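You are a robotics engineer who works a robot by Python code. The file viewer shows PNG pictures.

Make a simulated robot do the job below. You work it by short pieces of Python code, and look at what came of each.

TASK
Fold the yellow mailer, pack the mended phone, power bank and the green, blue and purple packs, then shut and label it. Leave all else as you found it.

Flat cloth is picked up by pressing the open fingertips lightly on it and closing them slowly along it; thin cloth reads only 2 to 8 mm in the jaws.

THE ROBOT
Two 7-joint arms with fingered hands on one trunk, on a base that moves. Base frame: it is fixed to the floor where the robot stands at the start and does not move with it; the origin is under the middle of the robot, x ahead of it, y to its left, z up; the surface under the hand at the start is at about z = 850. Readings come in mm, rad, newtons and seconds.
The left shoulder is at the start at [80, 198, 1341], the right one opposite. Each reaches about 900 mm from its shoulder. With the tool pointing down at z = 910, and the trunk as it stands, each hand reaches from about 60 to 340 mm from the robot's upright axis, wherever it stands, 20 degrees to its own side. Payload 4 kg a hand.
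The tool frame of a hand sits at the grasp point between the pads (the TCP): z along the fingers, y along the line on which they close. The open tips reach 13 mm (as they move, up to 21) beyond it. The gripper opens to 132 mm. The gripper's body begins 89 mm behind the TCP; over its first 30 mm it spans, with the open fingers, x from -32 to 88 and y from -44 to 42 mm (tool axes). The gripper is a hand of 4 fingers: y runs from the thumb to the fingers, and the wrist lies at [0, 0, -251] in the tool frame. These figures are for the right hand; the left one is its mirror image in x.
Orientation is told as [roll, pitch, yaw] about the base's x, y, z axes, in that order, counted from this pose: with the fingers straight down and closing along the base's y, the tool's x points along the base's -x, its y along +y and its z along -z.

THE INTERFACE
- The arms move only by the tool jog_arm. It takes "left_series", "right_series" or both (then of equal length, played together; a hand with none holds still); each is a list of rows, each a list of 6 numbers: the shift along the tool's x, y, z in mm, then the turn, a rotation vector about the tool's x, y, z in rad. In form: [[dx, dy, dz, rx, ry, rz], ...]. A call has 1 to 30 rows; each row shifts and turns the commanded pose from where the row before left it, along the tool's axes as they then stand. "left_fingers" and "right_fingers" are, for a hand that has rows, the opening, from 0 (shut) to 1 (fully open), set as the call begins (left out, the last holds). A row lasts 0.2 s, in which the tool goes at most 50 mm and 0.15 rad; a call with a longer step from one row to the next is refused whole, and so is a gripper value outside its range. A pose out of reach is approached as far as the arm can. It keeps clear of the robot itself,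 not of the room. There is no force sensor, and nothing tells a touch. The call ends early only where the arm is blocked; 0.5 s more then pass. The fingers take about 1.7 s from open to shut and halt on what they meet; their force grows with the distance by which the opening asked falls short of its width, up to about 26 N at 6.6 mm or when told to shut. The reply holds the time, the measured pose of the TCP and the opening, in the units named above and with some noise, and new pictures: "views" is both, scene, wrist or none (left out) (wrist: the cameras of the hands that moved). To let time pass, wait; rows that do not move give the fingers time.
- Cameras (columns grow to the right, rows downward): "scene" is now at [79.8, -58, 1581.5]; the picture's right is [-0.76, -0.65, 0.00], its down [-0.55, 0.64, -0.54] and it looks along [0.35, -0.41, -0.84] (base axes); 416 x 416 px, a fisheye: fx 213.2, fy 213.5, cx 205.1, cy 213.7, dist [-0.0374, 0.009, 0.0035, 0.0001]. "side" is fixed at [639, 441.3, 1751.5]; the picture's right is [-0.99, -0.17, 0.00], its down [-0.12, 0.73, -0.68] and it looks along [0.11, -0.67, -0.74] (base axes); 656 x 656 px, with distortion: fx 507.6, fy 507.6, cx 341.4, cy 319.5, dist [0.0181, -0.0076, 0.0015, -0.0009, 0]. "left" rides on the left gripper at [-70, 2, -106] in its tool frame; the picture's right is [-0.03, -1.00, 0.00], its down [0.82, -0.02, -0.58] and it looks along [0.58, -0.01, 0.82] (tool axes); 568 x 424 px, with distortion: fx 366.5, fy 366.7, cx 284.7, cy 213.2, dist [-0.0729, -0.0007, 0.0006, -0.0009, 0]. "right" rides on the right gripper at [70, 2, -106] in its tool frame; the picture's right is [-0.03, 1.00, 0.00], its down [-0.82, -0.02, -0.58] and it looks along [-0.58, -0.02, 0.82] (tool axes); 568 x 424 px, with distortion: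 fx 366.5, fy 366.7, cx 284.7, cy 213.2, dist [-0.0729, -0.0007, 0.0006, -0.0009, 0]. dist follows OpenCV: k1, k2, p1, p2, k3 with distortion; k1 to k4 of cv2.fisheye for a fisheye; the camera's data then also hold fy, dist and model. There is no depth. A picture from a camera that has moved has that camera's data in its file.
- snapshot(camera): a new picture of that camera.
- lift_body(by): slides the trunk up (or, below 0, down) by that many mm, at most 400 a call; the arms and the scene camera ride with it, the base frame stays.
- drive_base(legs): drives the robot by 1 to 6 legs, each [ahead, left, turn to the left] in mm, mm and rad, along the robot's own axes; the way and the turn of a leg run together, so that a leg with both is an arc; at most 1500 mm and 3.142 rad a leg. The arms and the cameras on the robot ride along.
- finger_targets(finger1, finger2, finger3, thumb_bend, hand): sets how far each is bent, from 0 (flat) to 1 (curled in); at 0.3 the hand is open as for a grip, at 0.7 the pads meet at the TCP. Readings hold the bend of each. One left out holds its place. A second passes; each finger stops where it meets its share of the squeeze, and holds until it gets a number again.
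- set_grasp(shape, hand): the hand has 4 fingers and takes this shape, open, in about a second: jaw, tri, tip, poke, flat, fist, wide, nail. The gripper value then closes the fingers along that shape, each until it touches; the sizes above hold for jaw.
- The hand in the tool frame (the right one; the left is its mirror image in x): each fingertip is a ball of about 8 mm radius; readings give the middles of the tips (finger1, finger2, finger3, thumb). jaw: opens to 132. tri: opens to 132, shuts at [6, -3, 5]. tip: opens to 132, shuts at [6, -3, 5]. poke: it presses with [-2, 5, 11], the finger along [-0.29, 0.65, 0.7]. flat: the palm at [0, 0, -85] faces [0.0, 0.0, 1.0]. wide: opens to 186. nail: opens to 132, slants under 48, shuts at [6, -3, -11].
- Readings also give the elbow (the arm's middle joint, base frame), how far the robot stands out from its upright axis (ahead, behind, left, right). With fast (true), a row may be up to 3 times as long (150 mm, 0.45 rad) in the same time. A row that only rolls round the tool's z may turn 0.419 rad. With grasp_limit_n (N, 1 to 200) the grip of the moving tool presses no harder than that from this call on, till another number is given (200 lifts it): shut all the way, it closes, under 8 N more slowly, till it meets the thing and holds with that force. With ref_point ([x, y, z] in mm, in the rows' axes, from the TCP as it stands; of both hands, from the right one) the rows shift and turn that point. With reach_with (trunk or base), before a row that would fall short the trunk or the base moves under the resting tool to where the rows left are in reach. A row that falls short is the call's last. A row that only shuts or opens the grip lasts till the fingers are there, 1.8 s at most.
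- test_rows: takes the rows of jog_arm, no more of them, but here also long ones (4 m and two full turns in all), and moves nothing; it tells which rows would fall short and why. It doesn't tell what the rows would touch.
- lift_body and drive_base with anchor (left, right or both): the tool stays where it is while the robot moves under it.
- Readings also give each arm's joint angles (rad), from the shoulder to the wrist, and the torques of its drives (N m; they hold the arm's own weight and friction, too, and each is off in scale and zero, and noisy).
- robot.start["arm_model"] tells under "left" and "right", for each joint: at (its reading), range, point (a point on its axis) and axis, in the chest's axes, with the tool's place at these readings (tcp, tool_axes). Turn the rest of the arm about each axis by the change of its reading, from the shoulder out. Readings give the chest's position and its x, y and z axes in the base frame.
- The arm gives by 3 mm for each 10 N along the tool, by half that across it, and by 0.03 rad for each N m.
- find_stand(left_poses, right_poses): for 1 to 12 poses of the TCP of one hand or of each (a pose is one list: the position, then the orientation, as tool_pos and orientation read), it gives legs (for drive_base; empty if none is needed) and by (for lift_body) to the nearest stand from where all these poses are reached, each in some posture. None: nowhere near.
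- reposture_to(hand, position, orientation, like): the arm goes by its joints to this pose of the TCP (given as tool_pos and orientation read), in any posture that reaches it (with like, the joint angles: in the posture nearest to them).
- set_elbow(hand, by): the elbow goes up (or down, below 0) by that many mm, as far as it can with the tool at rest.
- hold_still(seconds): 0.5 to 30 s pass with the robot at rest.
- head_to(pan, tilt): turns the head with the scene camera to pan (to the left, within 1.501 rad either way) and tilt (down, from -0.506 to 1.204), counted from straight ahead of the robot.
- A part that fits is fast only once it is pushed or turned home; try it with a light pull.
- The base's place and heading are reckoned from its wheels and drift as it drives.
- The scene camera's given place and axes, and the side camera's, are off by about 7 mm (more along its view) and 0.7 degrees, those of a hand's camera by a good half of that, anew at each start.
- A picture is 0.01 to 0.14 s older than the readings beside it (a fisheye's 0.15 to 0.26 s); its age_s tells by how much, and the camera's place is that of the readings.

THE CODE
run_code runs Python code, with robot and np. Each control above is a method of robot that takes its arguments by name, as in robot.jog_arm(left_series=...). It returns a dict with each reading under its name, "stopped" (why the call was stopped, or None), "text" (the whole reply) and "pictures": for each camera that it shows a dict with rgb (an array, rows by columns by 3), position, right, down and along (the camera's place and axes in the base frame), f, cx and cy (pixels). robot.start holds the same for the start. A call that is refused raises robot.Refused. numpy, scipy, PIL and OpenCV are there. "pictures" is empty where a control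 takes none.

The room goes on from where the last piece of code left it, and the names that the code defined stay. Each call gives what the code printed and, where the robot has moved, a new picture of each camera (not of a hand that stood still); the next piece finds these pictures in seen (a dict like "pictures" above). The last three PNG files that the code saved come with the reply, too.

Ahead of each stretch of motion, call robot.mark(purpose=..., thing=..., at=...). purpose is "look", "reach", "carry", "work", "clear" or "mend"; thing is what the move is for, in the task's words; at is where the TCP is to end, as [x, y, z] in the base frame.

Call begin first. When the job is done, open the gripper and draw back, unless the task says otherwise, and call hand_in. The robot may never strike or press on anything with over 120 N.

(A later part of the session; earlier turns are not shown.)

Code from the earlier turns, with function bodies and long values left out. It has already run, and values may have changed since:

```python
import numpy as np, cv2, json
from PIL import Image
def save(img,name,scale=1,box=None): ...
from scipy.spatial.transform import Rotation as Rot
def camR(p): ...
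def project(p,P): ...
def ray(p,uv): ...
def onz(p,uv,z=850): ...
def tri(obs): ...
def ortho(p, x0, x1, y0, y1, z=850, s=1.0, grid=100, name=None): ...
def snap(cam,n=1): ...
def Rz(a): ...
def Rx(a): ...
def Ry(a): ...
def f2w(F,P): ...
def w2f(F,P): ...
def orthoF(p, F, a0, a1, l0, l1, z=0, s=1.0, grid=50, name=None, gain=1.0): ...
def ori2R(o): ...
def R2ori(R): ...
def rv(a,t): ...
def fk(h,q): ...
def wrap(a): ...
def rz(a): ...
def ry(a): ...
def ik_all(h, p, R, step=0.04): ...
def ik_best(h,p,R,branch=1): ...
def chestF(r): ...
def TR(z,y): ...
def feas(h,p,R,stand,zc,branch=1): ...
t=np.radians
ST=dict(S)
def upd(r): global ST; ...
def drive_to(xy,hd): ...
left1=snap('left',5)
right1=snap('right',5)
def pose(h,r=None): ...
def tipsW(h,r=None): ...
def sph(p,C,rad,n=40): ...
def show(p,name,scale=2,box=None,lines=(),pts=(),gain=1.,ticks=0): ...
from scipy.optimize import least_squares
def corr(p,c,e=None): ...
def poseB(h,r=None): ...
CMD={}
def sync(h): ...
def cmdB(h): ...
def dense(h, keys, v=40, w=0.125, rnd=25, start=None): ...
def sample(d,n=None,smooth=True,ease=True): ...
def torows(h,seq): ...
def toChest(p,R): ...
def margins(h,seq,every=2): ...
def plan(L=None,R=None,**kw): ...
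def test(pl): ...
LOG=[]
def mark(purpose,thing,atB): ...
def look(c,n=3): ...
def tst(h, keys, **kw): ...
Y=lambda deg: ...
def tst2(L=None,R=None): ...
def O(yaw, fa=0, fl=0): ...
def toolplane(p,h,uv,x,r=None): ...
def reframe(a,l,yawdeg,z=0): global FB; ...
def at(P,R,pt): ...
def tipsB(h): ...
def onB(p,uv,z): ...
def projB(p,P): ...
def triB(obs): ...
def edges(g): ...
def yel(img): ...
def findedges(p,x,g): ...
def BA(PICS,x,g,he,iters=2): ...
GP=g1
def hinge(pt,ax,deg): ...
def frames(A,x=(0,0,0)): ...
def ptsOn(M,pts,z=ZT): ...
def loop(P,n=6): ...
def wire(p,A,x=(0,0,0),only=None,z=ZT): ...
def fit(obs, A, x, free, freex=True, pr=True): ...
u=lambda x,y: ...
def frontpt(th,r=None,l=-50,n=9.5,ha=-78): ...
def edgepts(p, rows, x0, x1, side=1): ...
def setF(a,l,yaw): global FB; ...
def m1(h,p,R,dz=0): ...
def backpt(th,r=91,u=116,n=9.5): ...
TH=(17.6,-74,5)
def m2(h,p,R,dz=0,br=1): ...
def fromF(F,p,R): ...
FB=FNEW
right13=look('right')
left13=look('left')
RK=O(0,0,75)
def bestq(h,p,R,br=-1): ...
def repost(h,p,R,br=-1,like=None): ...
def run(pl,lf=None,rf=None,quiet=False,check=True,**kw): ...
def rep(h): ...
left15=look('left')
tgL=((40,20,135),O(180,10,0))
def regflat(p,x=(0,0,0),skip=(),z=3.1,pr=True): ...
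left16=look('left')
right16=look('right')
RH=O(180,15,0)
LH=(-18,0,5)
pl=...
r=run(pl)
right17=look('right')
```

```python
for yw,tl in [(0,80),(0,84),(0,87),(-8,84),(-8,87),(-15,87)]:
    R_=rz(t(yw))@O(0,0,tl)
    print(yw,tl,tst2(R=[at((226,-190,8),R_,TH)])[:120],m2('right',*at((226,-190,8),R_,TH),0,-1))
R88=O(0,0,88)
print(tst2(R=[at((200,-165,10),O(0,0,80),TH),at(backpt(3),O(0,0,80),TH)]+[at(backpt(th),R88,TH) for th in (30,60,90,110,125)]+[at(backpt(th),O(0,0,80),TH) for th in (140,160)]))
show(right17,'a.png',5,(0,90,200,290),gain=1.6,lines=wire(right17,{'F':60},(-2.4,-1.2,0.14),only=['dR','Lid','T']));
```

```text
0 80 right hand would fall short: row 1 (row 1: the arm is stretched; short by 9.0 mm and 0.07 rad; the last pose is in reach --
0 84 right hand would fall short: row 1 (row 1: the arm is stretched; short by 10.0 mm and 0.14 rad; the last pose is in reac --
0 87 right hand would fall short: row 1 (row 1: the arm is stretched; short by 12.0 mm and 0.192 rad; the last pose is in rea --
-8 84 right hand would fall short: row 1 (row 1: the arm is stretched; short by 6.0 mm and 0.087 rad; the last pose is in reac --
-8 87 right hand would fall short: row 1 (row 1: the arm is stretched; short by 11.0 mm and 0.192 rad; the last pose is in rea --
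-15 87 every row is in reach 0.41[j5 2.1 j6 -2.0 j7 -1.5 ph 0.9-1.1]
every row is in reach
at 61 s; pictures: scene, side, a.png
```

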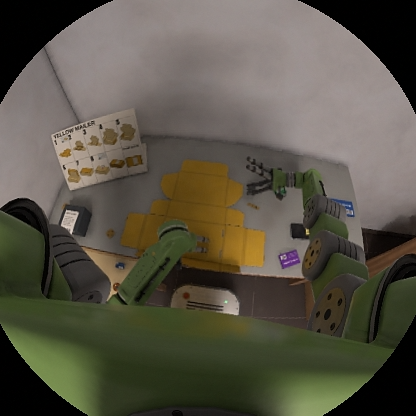

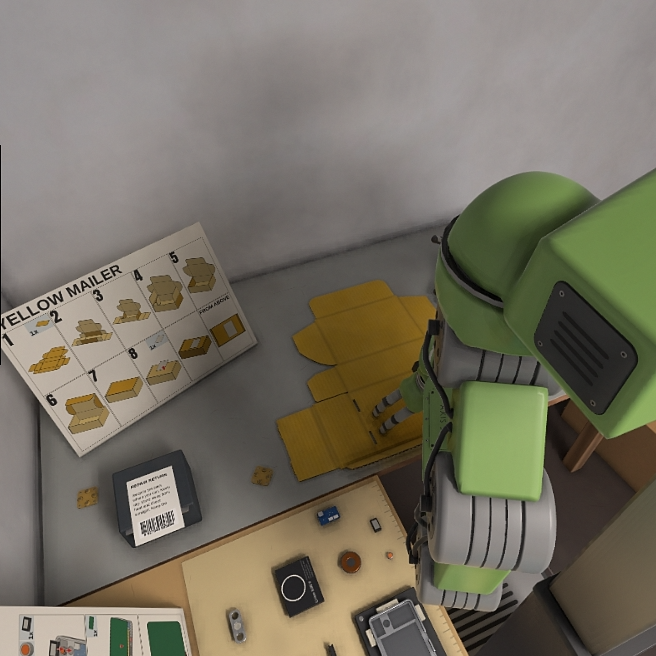

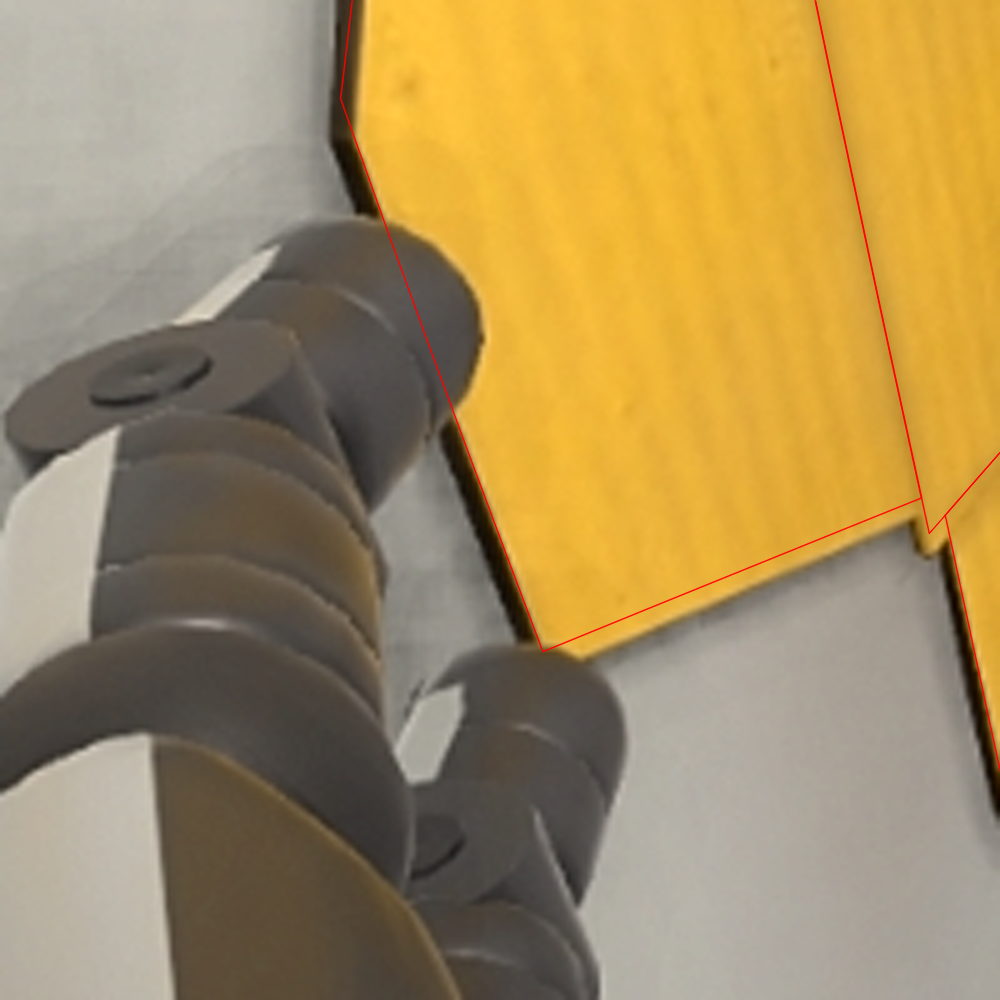

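```python
def armB(h,p,R,br=-1):
    q=bestq(h,p,R,br);tp,Rt,pts,axs=fk(h,q);c,Rc=chestF(ST)
    return q,w2f(FB,pts@Rc.T+c),axs@Rc.T@Rz(FB[1])
RS=rz(t(-15))@O(0,0,85)
for P,R_ in [((232,-186,9),RS),((168,-116,10),O(0,0,80))]:
    q,pts,axs=armB('right',*at(P,R_,TH));print(q.round(2),'elbow',pts[3].round(0),'wrist',pts[5].round(0),'ax5',axs[4].round(2),'ax6',axs[5].round(2),'ax7',axs[6].round(2))
sc=look('scene',8);show(sc,'a.png',7,(235,140,365,270),gain=1.6);
q=np.array(ST['right_joint angles']);tp,Rt,pts,axs=fk('right',q);c,Rc=chestF(ST);print(w2f(FB,pts@Rc.T+c).round(0),(axs@Rc.T@Rz(FB[1])).round(2),project(sc,pts@Rc.T+c).round(0))
```

```text
[ 0.31  0.55  0.08  0.45  2.09 -1.91 -1.45] elbow [ -55. -352.  281.] wrist [ 185. -430.  106.] ax5 [ 0.84 -0.27 -0.47] ax6 [ 0.21  0.38 -0.9 ] ax7 [ 0.26  0.96 -0.09]
[ 0.15  0.29  0.31  0.63  2.03 -2.03 -1.25] elbow [ -88. -313.  261.] wrist [ 186. -355.  128.] ax5 [ 0.93 -0.14 -0.32] ax6 [ 0.28  0.35 -0.9 ] ax7 [ 0.    0.98 -0.17]
[[-260. -286.  639.]
 [-260. -286.  539.]
 [-144. -319.  422.]
 [  -1. -358.  336.]
 [  65. -377.  258.]
 [ 241. -426.  159.]
 [ 242. -358.  141.]] [[-0.   -0.   -1.  ]
 [-0.27 -0.96  0.  ]
 [-0.27 -0.96  0.  ]
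 [-0.27 -0.96  0.  ]
 [ 0.85 -0.24 -0.47]
 [ 0.13  0.26 -0.96]
 [ 0.    0.97 -0.26]] [[422. 315.]
 [362. 318.]
 [336. 256.]
 [326. 211.]
 [317. 203.]
 [312. 176.]
 [295. 175.]]
at 61 s; pictures: a.png
```

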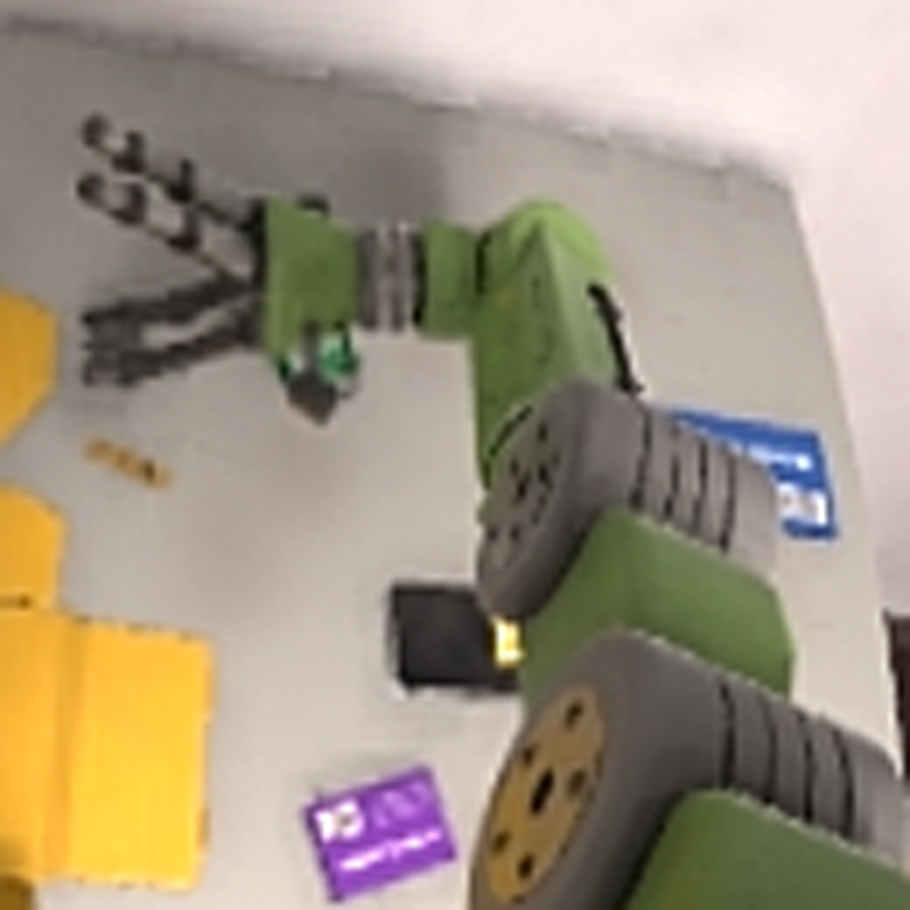

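```python
TH=(17.9,-74.5,5.6)
mark('work','yellow mailer: lid flap',at((232,-177,9),RS,TH)[0])
r=run(plan(R=[at((231,-191,18),RS,TH),at((232,-187,8.5),RS,TH)+(4,)],w=0.08));print(tipsB('right').round(1),r['right_joint torques'])
right18=look('right')
r=run(plan(R=[at((233,-177,8.5),RS,TH)+(3,)]));print(tipsB('right').round(1),r['right_joint torques'])
right19=look('right');regflat(right18);regflat(right19)
a=show(right18,None,4,(0,70,150,280),gain=1.8);b=show(right19,None,4,(0,70,150,280),gain=1.8);Image.fromarray(np.hstack([a,b])).save('a.png')
```

```text
right at [ 250.1 -190.7   83.2] err [ 0.6  0.1 -0. ] rot [ 0.002  0.005 -0.003] w 158.5 q [ 0.31  0.5   0.16  0.42  2.09 -1.92 -1.44] chest 1386.1
[[ 233.9 -186.3  183.3]
 [ 267.8 -197.1  184.4]
 [ 267.2 -196.5    8.9]
 [ 232.2 -186.8    8.6]] [0.89, 15.06, 9.76, 3.71, 1.09, 0.09, 0.04]
right at [ 249.9 -182.7   82.4] err [-0.6 -1.9 -0.8] rot [-0.005  0.001 -0.001] w 159.1 q [ 0.29  0.49  0.18  0.44  2.08 -1.9  -1.44] chest 1387.4
[[ 233.3 -177.6  182.4]
 [ 267.3 -188.3  183.7]
 [ 267.3 -189.     8.2]
 [ 232.1 -180.3    7.4]] [-1.28, 14.57, 9.01, 3.77, 0.94, -0.05, 0.1]
reg [-0.8 -1.8  2.2] 0.18 28 0.08
reg [-0.6 -1.7  2. ] 0.75 27 0.08
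at 65 s; pictures: scene, right, side, a.png
```

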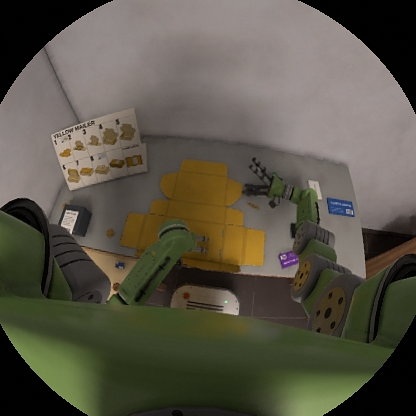

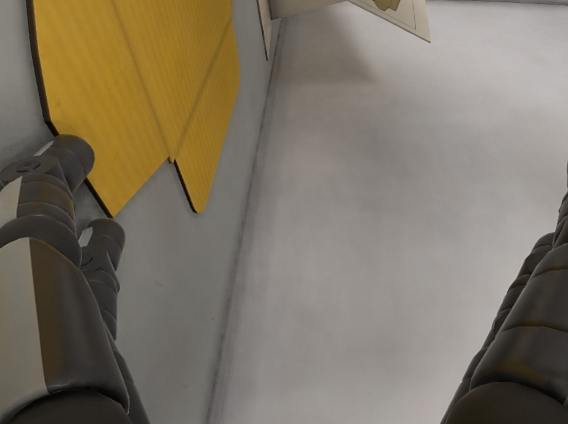

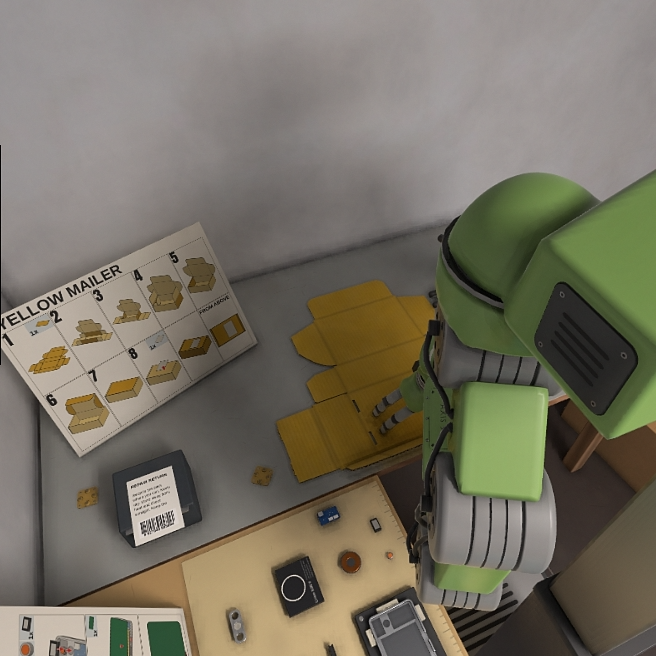

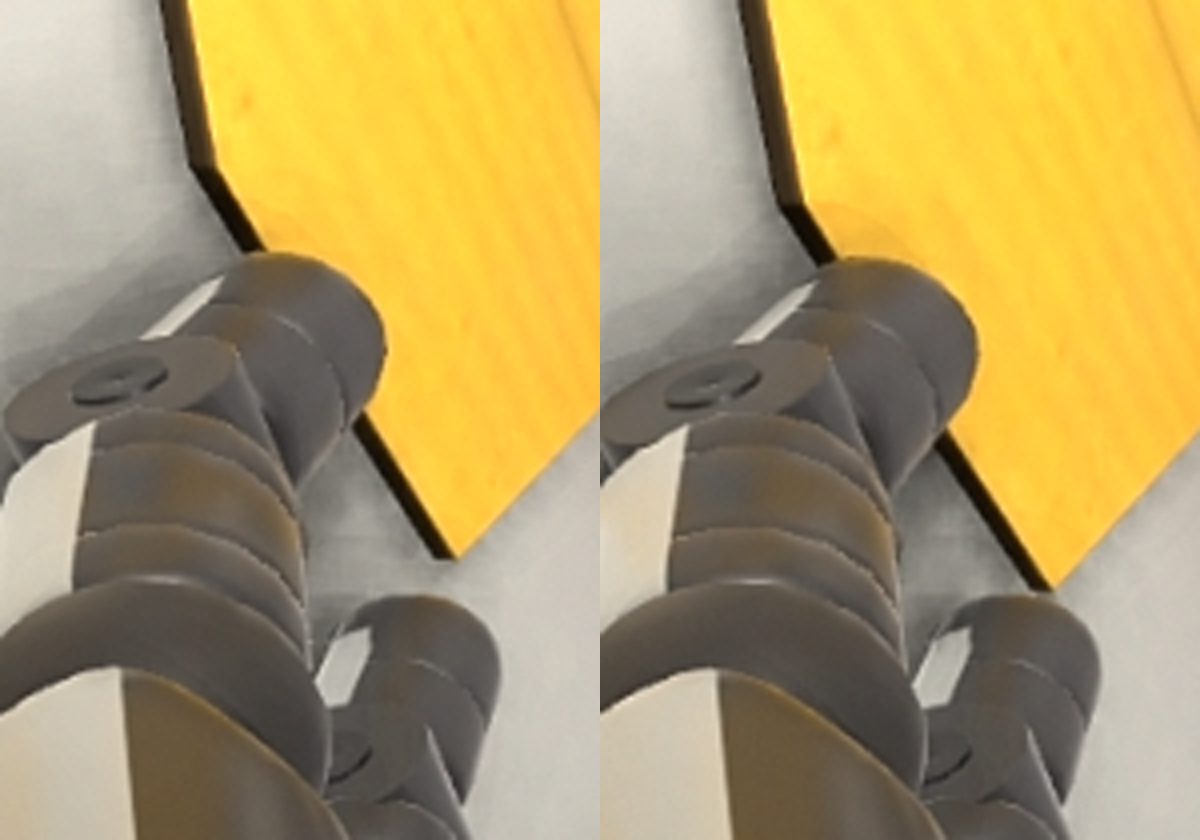

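```python
left19=look('left',6)
T=tipsW('right');print(project(left19,T).round(0))
show(left19,'a.png',8,(0,310,130,424),gain=2.0,lines=[sph(left19,C,8) for C in T[2:]]);
right19=look('right',8)
show(right19,'b.png',9,(20,115,140,260),gain=2.6,ticks=10);
print(ST['right_fingertips'],ST['right_shape'])
```

```text
[[ nan  nan]
 [ nan  nan]
 [ 73. 385.]
 [ 65. 374.]]
[[17.3, 99.6, -8.7], [-18.3, 100.8, -10.3], [-18.4, -74.0, 5.3], [17.8, -74.9, 4.6]] fingers
at 65 s; pictures: a.png, b.png
```

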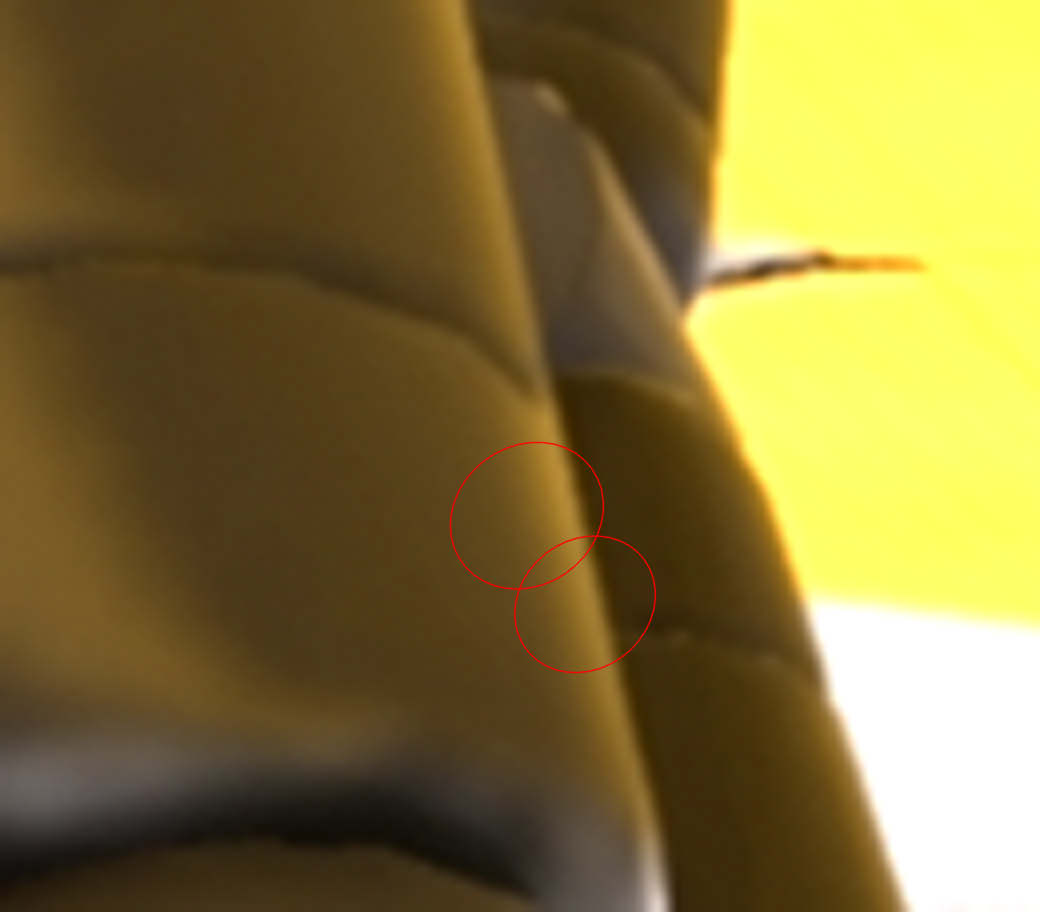

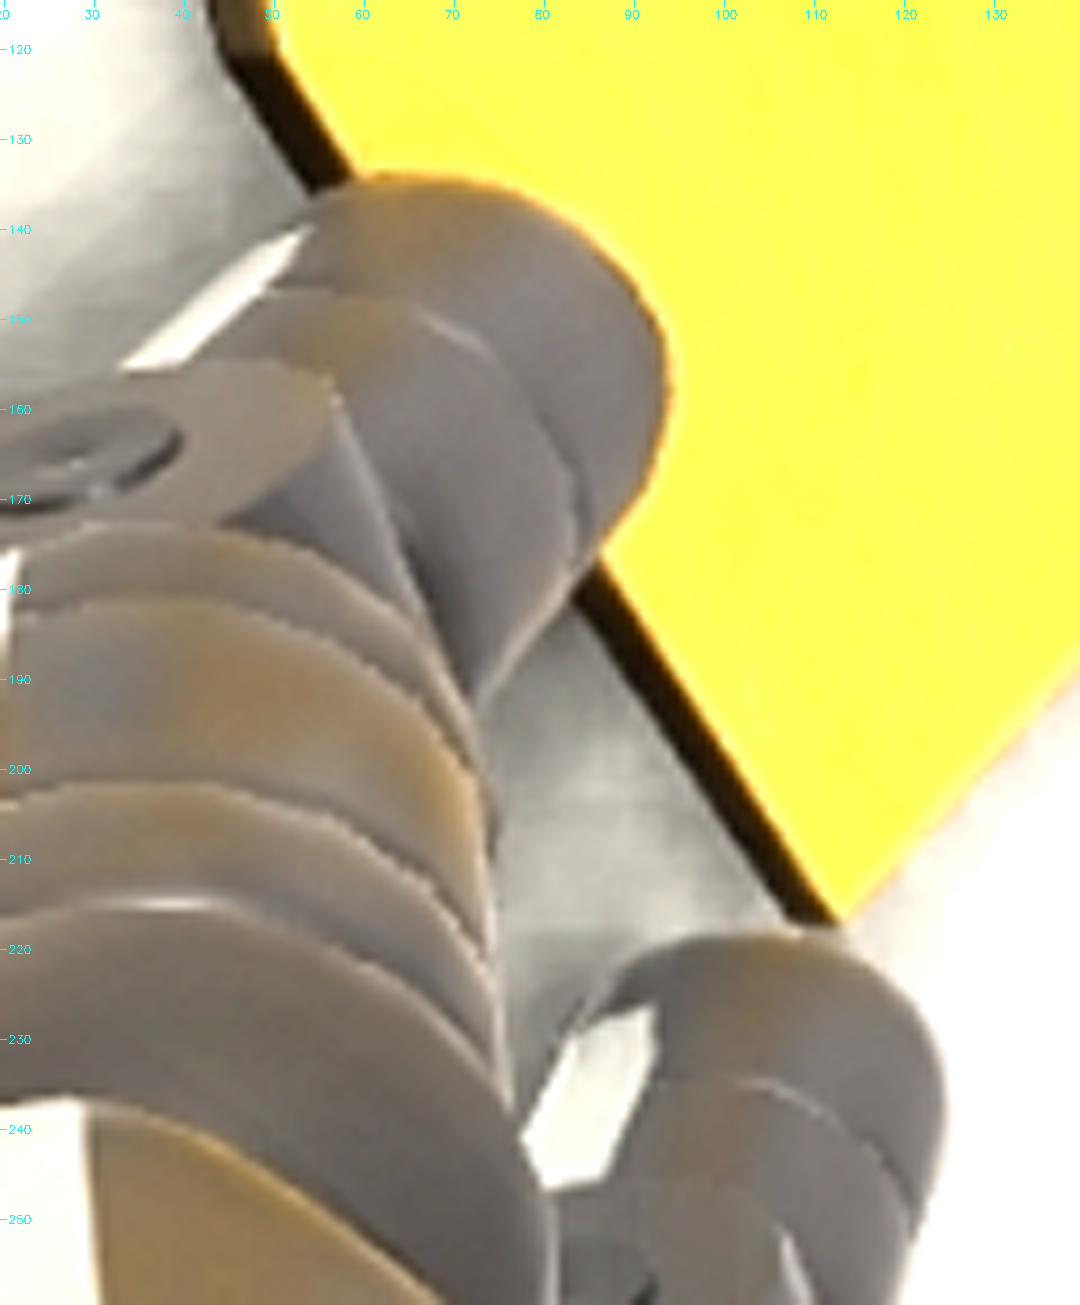

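```python
CT={}
for h,p in (('left',left1),('right',right1)):
    pass
# camera mount in the tool frame, from many earlier pairs of reading and picture
def mount(h):
    ts=[];Rs=[]
    return np.array([70 if h=='right' else -70,2,-106.])
def toolavg(h,n=10):
    p=snap(h,n);Rc=camR(p)
    Rm=RM[h];R=Rc.T@Rm;return w2f(FB,p['position']-R@TM[h]),Rz(FB[1]).T@R,p
RM={'left':np.array([[-0.0265,-0.9996,0],[0.8156,-0.0216,-0.5782],[0.578,-0.0153,0.8159]]),'right':np.array([[-0.0255,0.9997,0],[-0.8156,-0.0208,-0.5782],[-0.578,-0.0147,0.8159]])}
for h in RM:
    U,_,Vt=np.linalg.svd(RM[h]);RM[h]=U@Vt
TM={'left':np.array([-70,1.9,-106.]),'right':np.array([70,1.8,-106.])}
def tipavg(h,pt,n=10):
    p,R,pic=toolavg(h,n);c,C=cmdB(h)
    print('  tip',(p+R@pt).round(1),'cmd',(c+C@pt).round(1),'rot',Rot.from_matrix(R@C.T).as_rotvec().round(4));q=corr(pic,h);q['raw']=pic;return q
tipavg('right',TH)
r=run(plan(R=[at((232,-183,8.5),RS,TH)+(4,),at((232,-184,5),RS,TH)+(2,)]));print(r['right_fingertips'],r['right_joint torques'])
right20=tipavg('right',TH);regflat(right20);
```

```text
tip [ 231.8 -180.9    6.5] cmd [ 233.  -177.     8.5] rot [-0.0036  0.0028  0.0004]
right at [ 248.9 -188.2   80.8] err [-0.6 -0.5  1.1] rot [ 0.001  0.004 -0.001] w 157.0 q [ 0.3   0.52  0.15  0.41  2.09 -1.91 -1.45] chest 1387.4
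[[17.3, 99.6, -8.7], [-18.3, 100.8, -10.3], [-17.6, -71.9, 6.4], [18.2, -74.0, 5.4]] [-0.4, 14.21, 9.01, 3.15, 0.51, -0.04, 0.18]
  tip [ 230.4 -186.     5.6] cmd [ 232. -184.    5.] rot [ 0.0019  0.0015 -0.0019]
reg [-0.3 -1.6  3. ] 0.72 28 0.08
at 66 s; pictures: scene, right, side
```

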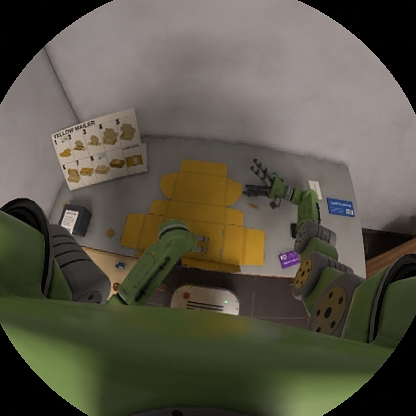

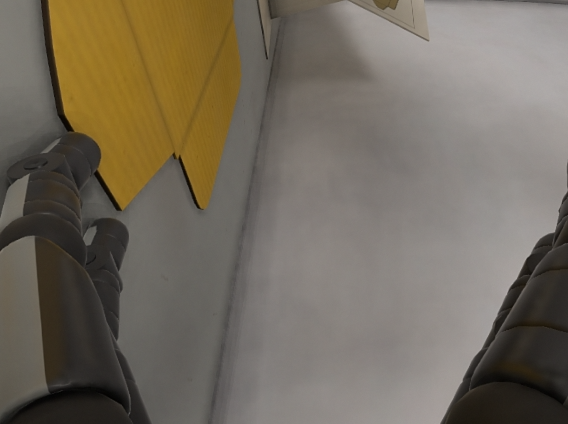

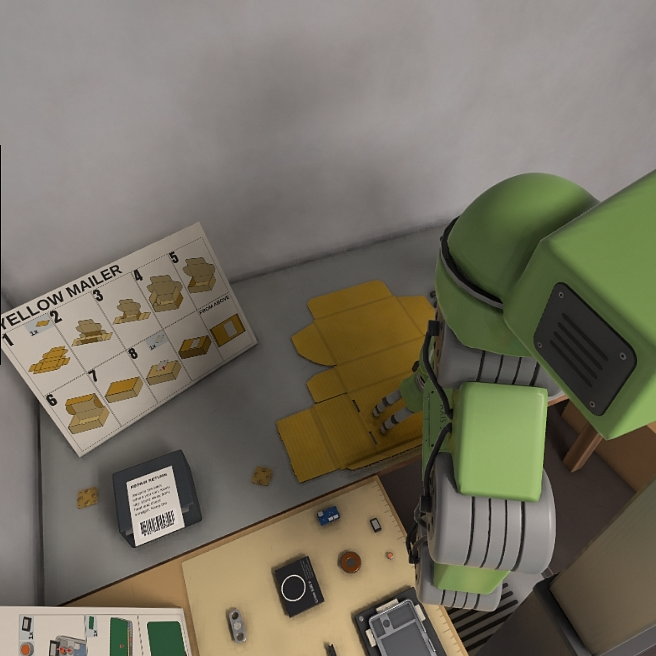

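```python
r=run(plan(R=[at((232.5,-175,5),RS,TH)+(2.5,)]));print(r['right_fingertips'],r['right_joint torques'])
right21=tipavg('right',TH);regflat(right21);
r=run(plan(R=[at((232.5,-174.5,14),RS,TH)+(2.5,)]));print(r['right_fingertips'],r['right_joint torques'])
right22=tipavg('right',TH);
a=show(right21,None,4,(0,70,150,280),gain=1.8);b=show(right22,None,4,(0,70,150,280),gain=1.8);Image.fromarray(np.hstack([a,b])).save('a.png')
```

```text
right at [ 250.3 -181.2   79.3] err [ 0.3 -2.4 -0.4] rot [-0.008  0.004 -0.001] w 157.2 q [ 0.29  0.49  0.17  0.44  2.08 -1.89 -1.44] chest 1387.4
[[17.3, 99.6, -8.7], [-18.0, 101.0, -9.7], [-18.6, -72.6, 5.5], [17.7, -73.3, 4.9]] [-1.86, 12.82, 7.47, 2.75, 0.5, -0.22, 0.21]
  tip [ 231.5 -179.4    4.7] cmd [ 232.5 -175.     5. ] rot [-0.0078  0.0031  0.001 ]
reg [-0.5 -0.8  1.6] 1.23 27 0.09
right at [ 250.1 -180.1   88.5] err [ 0.1 -1.9 -0.2] rot [-0.003  0.003  0.   ] w 160.3 q [ 0.29  0.43  0.22  0.48  2.08 -1.9  -1.4 ] chest 1387.4
[[17.3, 99.6, -8.7], [-18.0, 101.0, -9.7], [-18.3, -73.1, 5.9], [18.5, -76.6, 3.5]] [-0.06, 15.14, 9.64, 4.43, 1.43, -0.03, 0.17]
  tip [ 230.1 -177.1   13.7] cmd [ 232.5 -174.5   14. ] rot [-0.0043  0.0028  0.0006]
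at 69 s; pictures: scene, right, side, a.png
```

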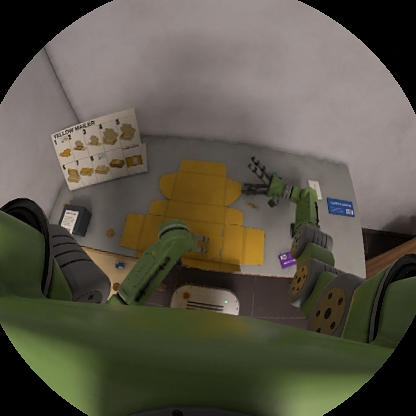

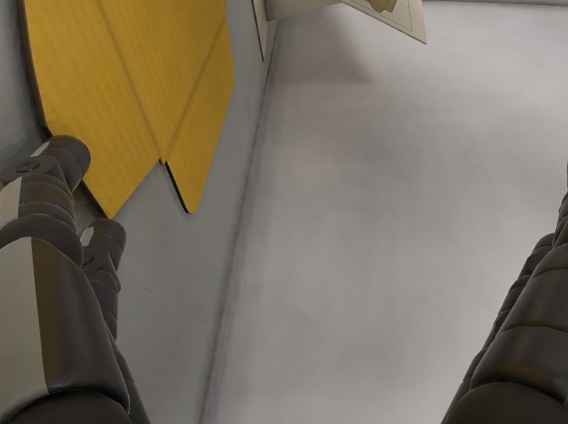

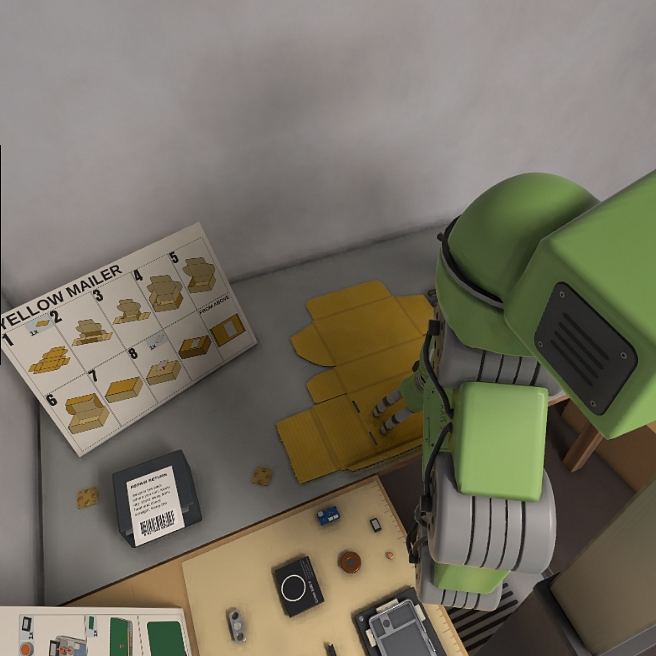

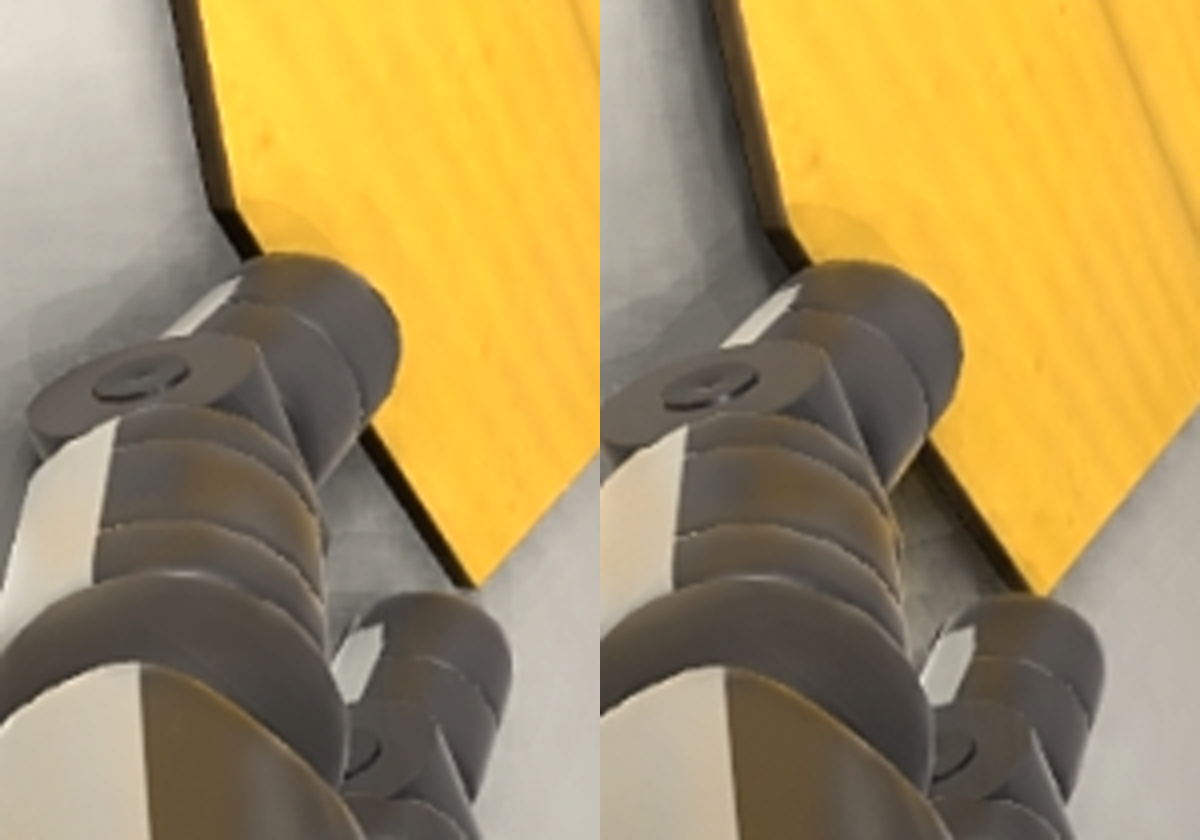

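```python
Xc=(-0.5,-0.8,1.3)
show(right22,'a.png',4,(0,0,260,240),gain=1.5,ticks=20,lines=wire(right22,{'F':60,'dR':5},Xc,only=['dR','Lid','T','B']));
show(right21,'b.png',4,(0,0,260,240),gain=1.5,ticks=20,lines=wire(right21,{'F':60},Xc,only=['dR','Lid','T','B']));
```

```text
at 69 s; pictures: a.png, b.png
```

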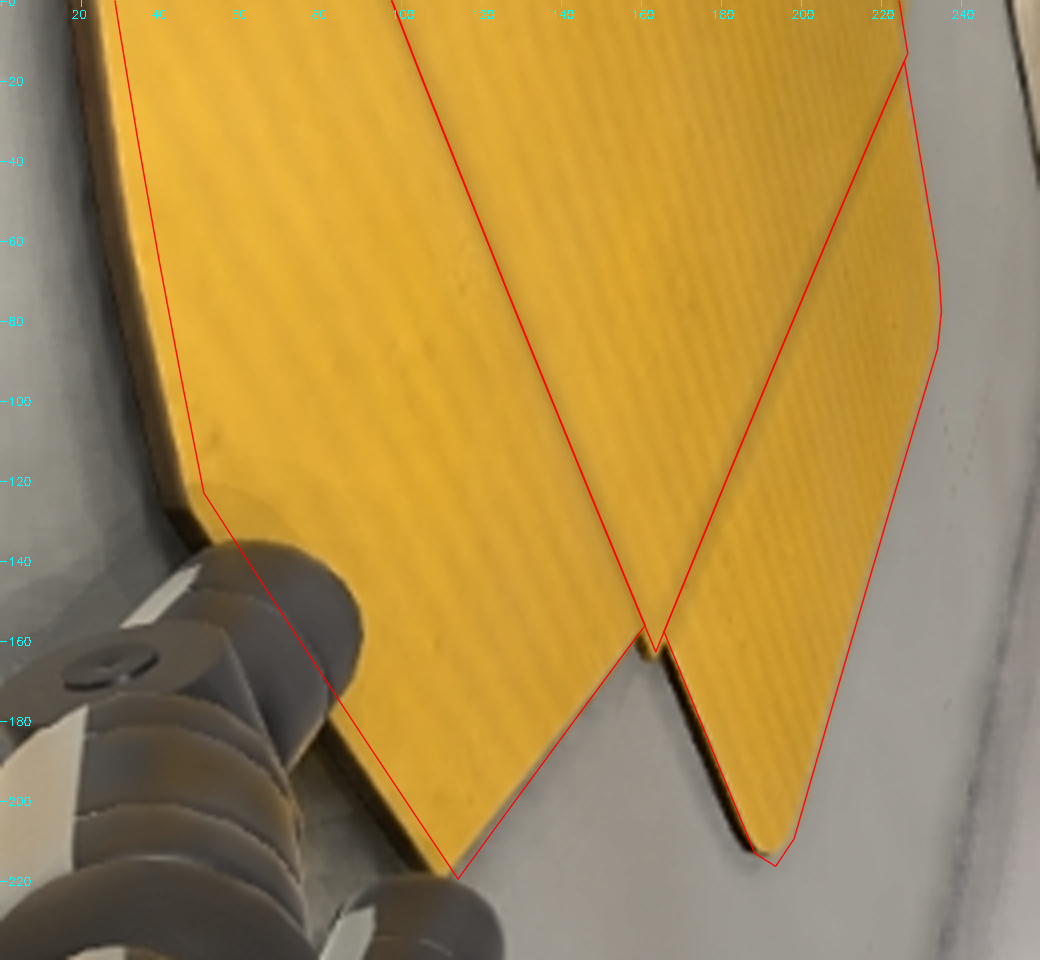

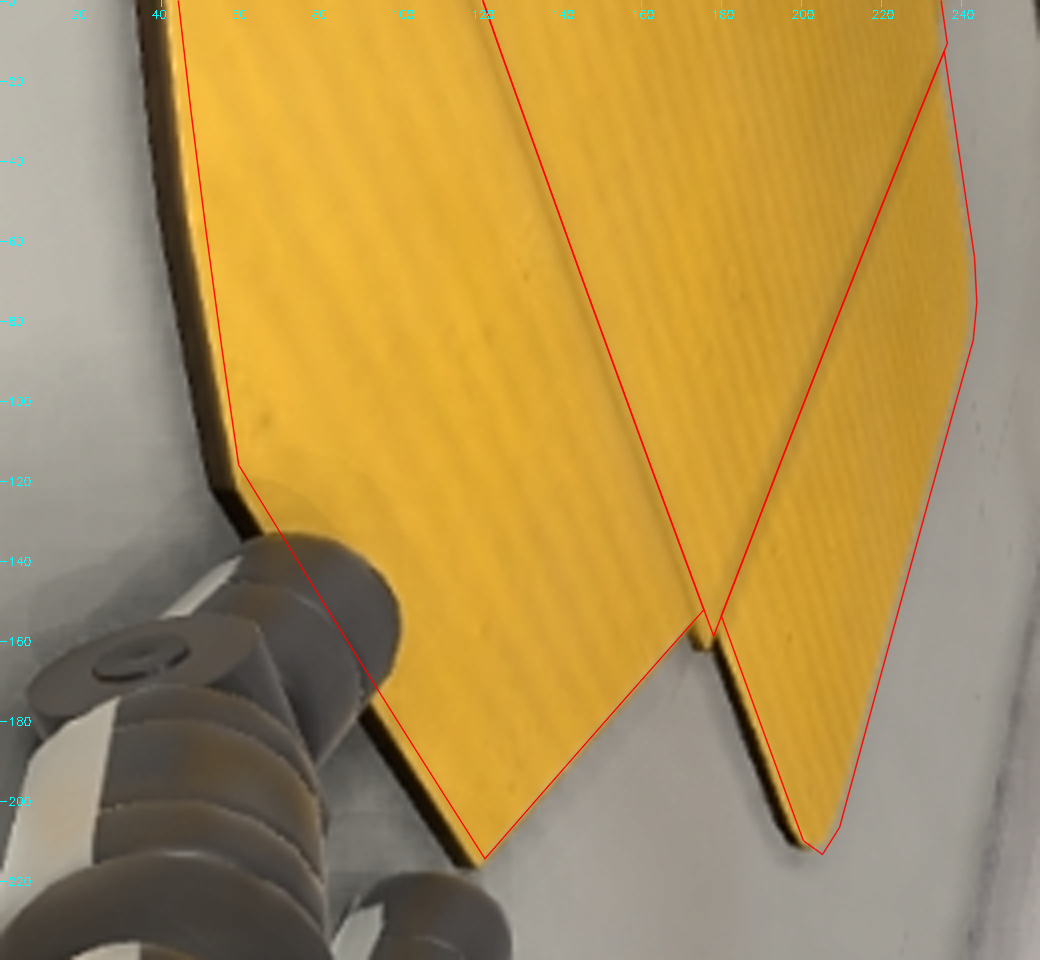

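```python
fl=lambda ph:at((232.5,-(174.7-67*(1-np.cos(t(ph)))),8.5+67*np.sin(t(ph))),RS,TH)
r=run(plan(R=[fl(ph)+(5,) for ph in (10,17,24,30)]));print(r['right_fingertips'],r['right_joint torques'])
right23=tipavg('right',TH,5)
show(right23,'a.png',3,(0,0,300,300),gain=1.5,ticks=20,lines=wire(right23,{'F':60,'dR':30},Xc,only=['dR','Lid','T','B']));
```

```text
right at [ 249.1 -170.2  117. ] err [-0.9 -0.7  0.3] rot [ 0.002  0.002 -0.002] w 158.8 q [ 0.27  0.29  0.37  0.61  2.09 -1.89 -1.27] chest 1387.4
[[17.3, 99.6, -8.7], [-18.0, 101.0, -9.7], [-18.3, -73.1, 5.9], [18.1, -74.0, 4.5]] [0.32, 14.63, 10.18, 4.35, 1.27, 0.22, 0.06]
  tip [ 230.1 -165.6   41.1] cmd [ 232.5 -165.7   42. ] rot [ 0.0017  0.0029 -0.0026]
at 71 s; pictures: scene, right, side, a.png
```

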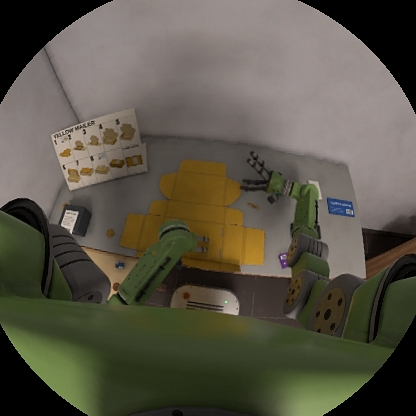

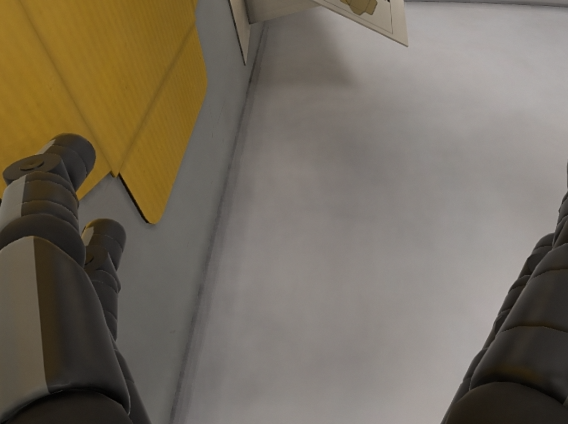

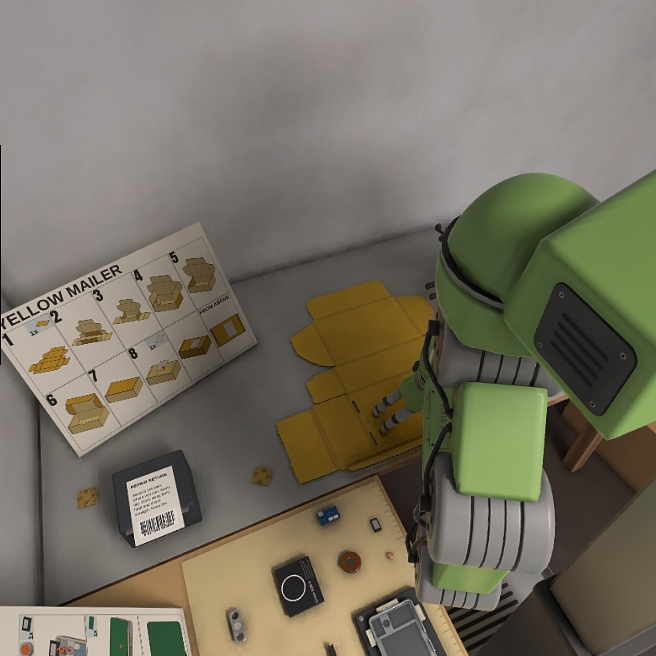

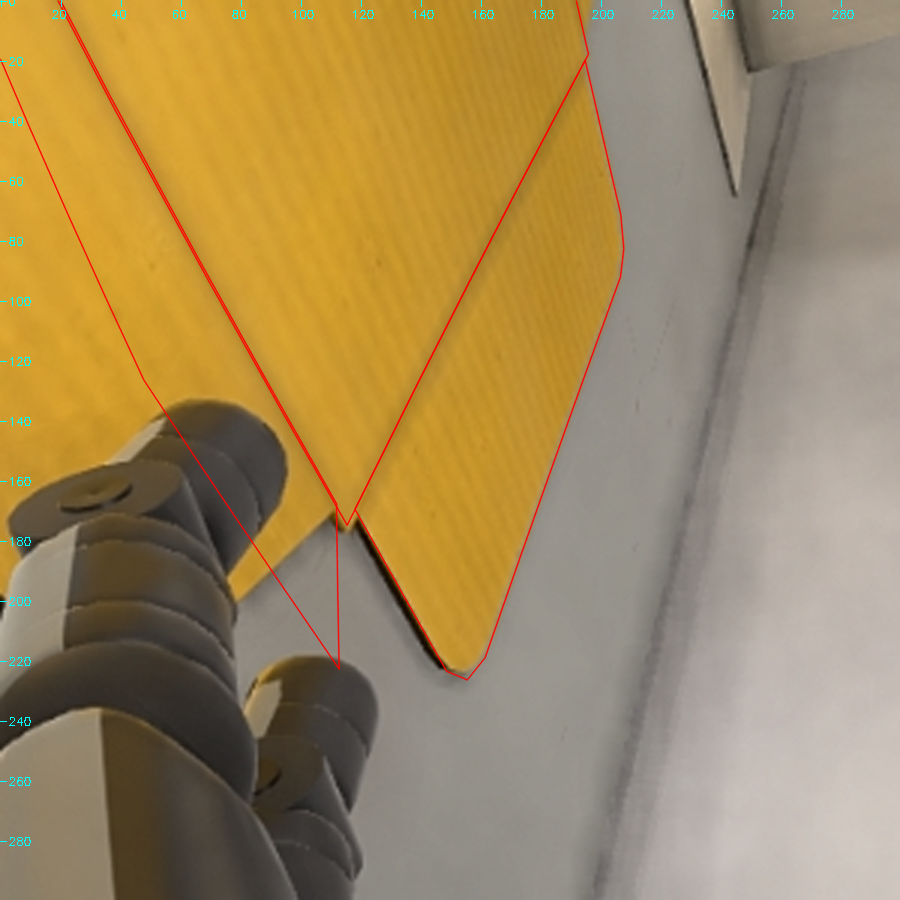

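```python
RS=rz(t(-15))@O(0,0,71)
mark('mend','yellow mailer: lid flap',at((232,-186,9),RS,TH)[0])
r=run(plan(R=[at((232,-186,26),RS,TH)+(14,),at((232,-185,14),RS,TH)+(5,),at((232,-185,6.5),RS,TH)+(2.5,)]));print(r['right_fingertips'],r['right_joint torques'])
right24=tipavg('right',TH);x=regflat(right24,Xc)
show(right24,'a.png',4,(0,0,280,250),gain=1.5,ticks=20,lines=wire(right24,{'F':60},Xc,only=['dR','Lid','T','B']));
```

```text
right at [ 253.1 -171.4   79.8] err [-1.1 -0.1  1. ] rot [ 0.    -0.003  0.001] w 158.0 q [ 0.24  0.26  0.42  0.67  1.81 -1.79 -1.23] chest 1387.4
[[17.3, 99.6, -8.7], [-18.0, 101.0, -9.7], [-18.3, -73.1, 5.9], [18.1, -74.0, 4.5]] [1.5, 14.58, 9.99, 4.26, 1.03, 0.1, 0.18]
  tip [ 231.2 -184.9    8. ] cmd [ 232.  -185.     6.5] rot [ 0.0013 -0.0034  0.0005]
reg [0.9 1.4 3.4] 1.29 28 0.1
at 73 s; pictures: scene, right, side, a.png
```

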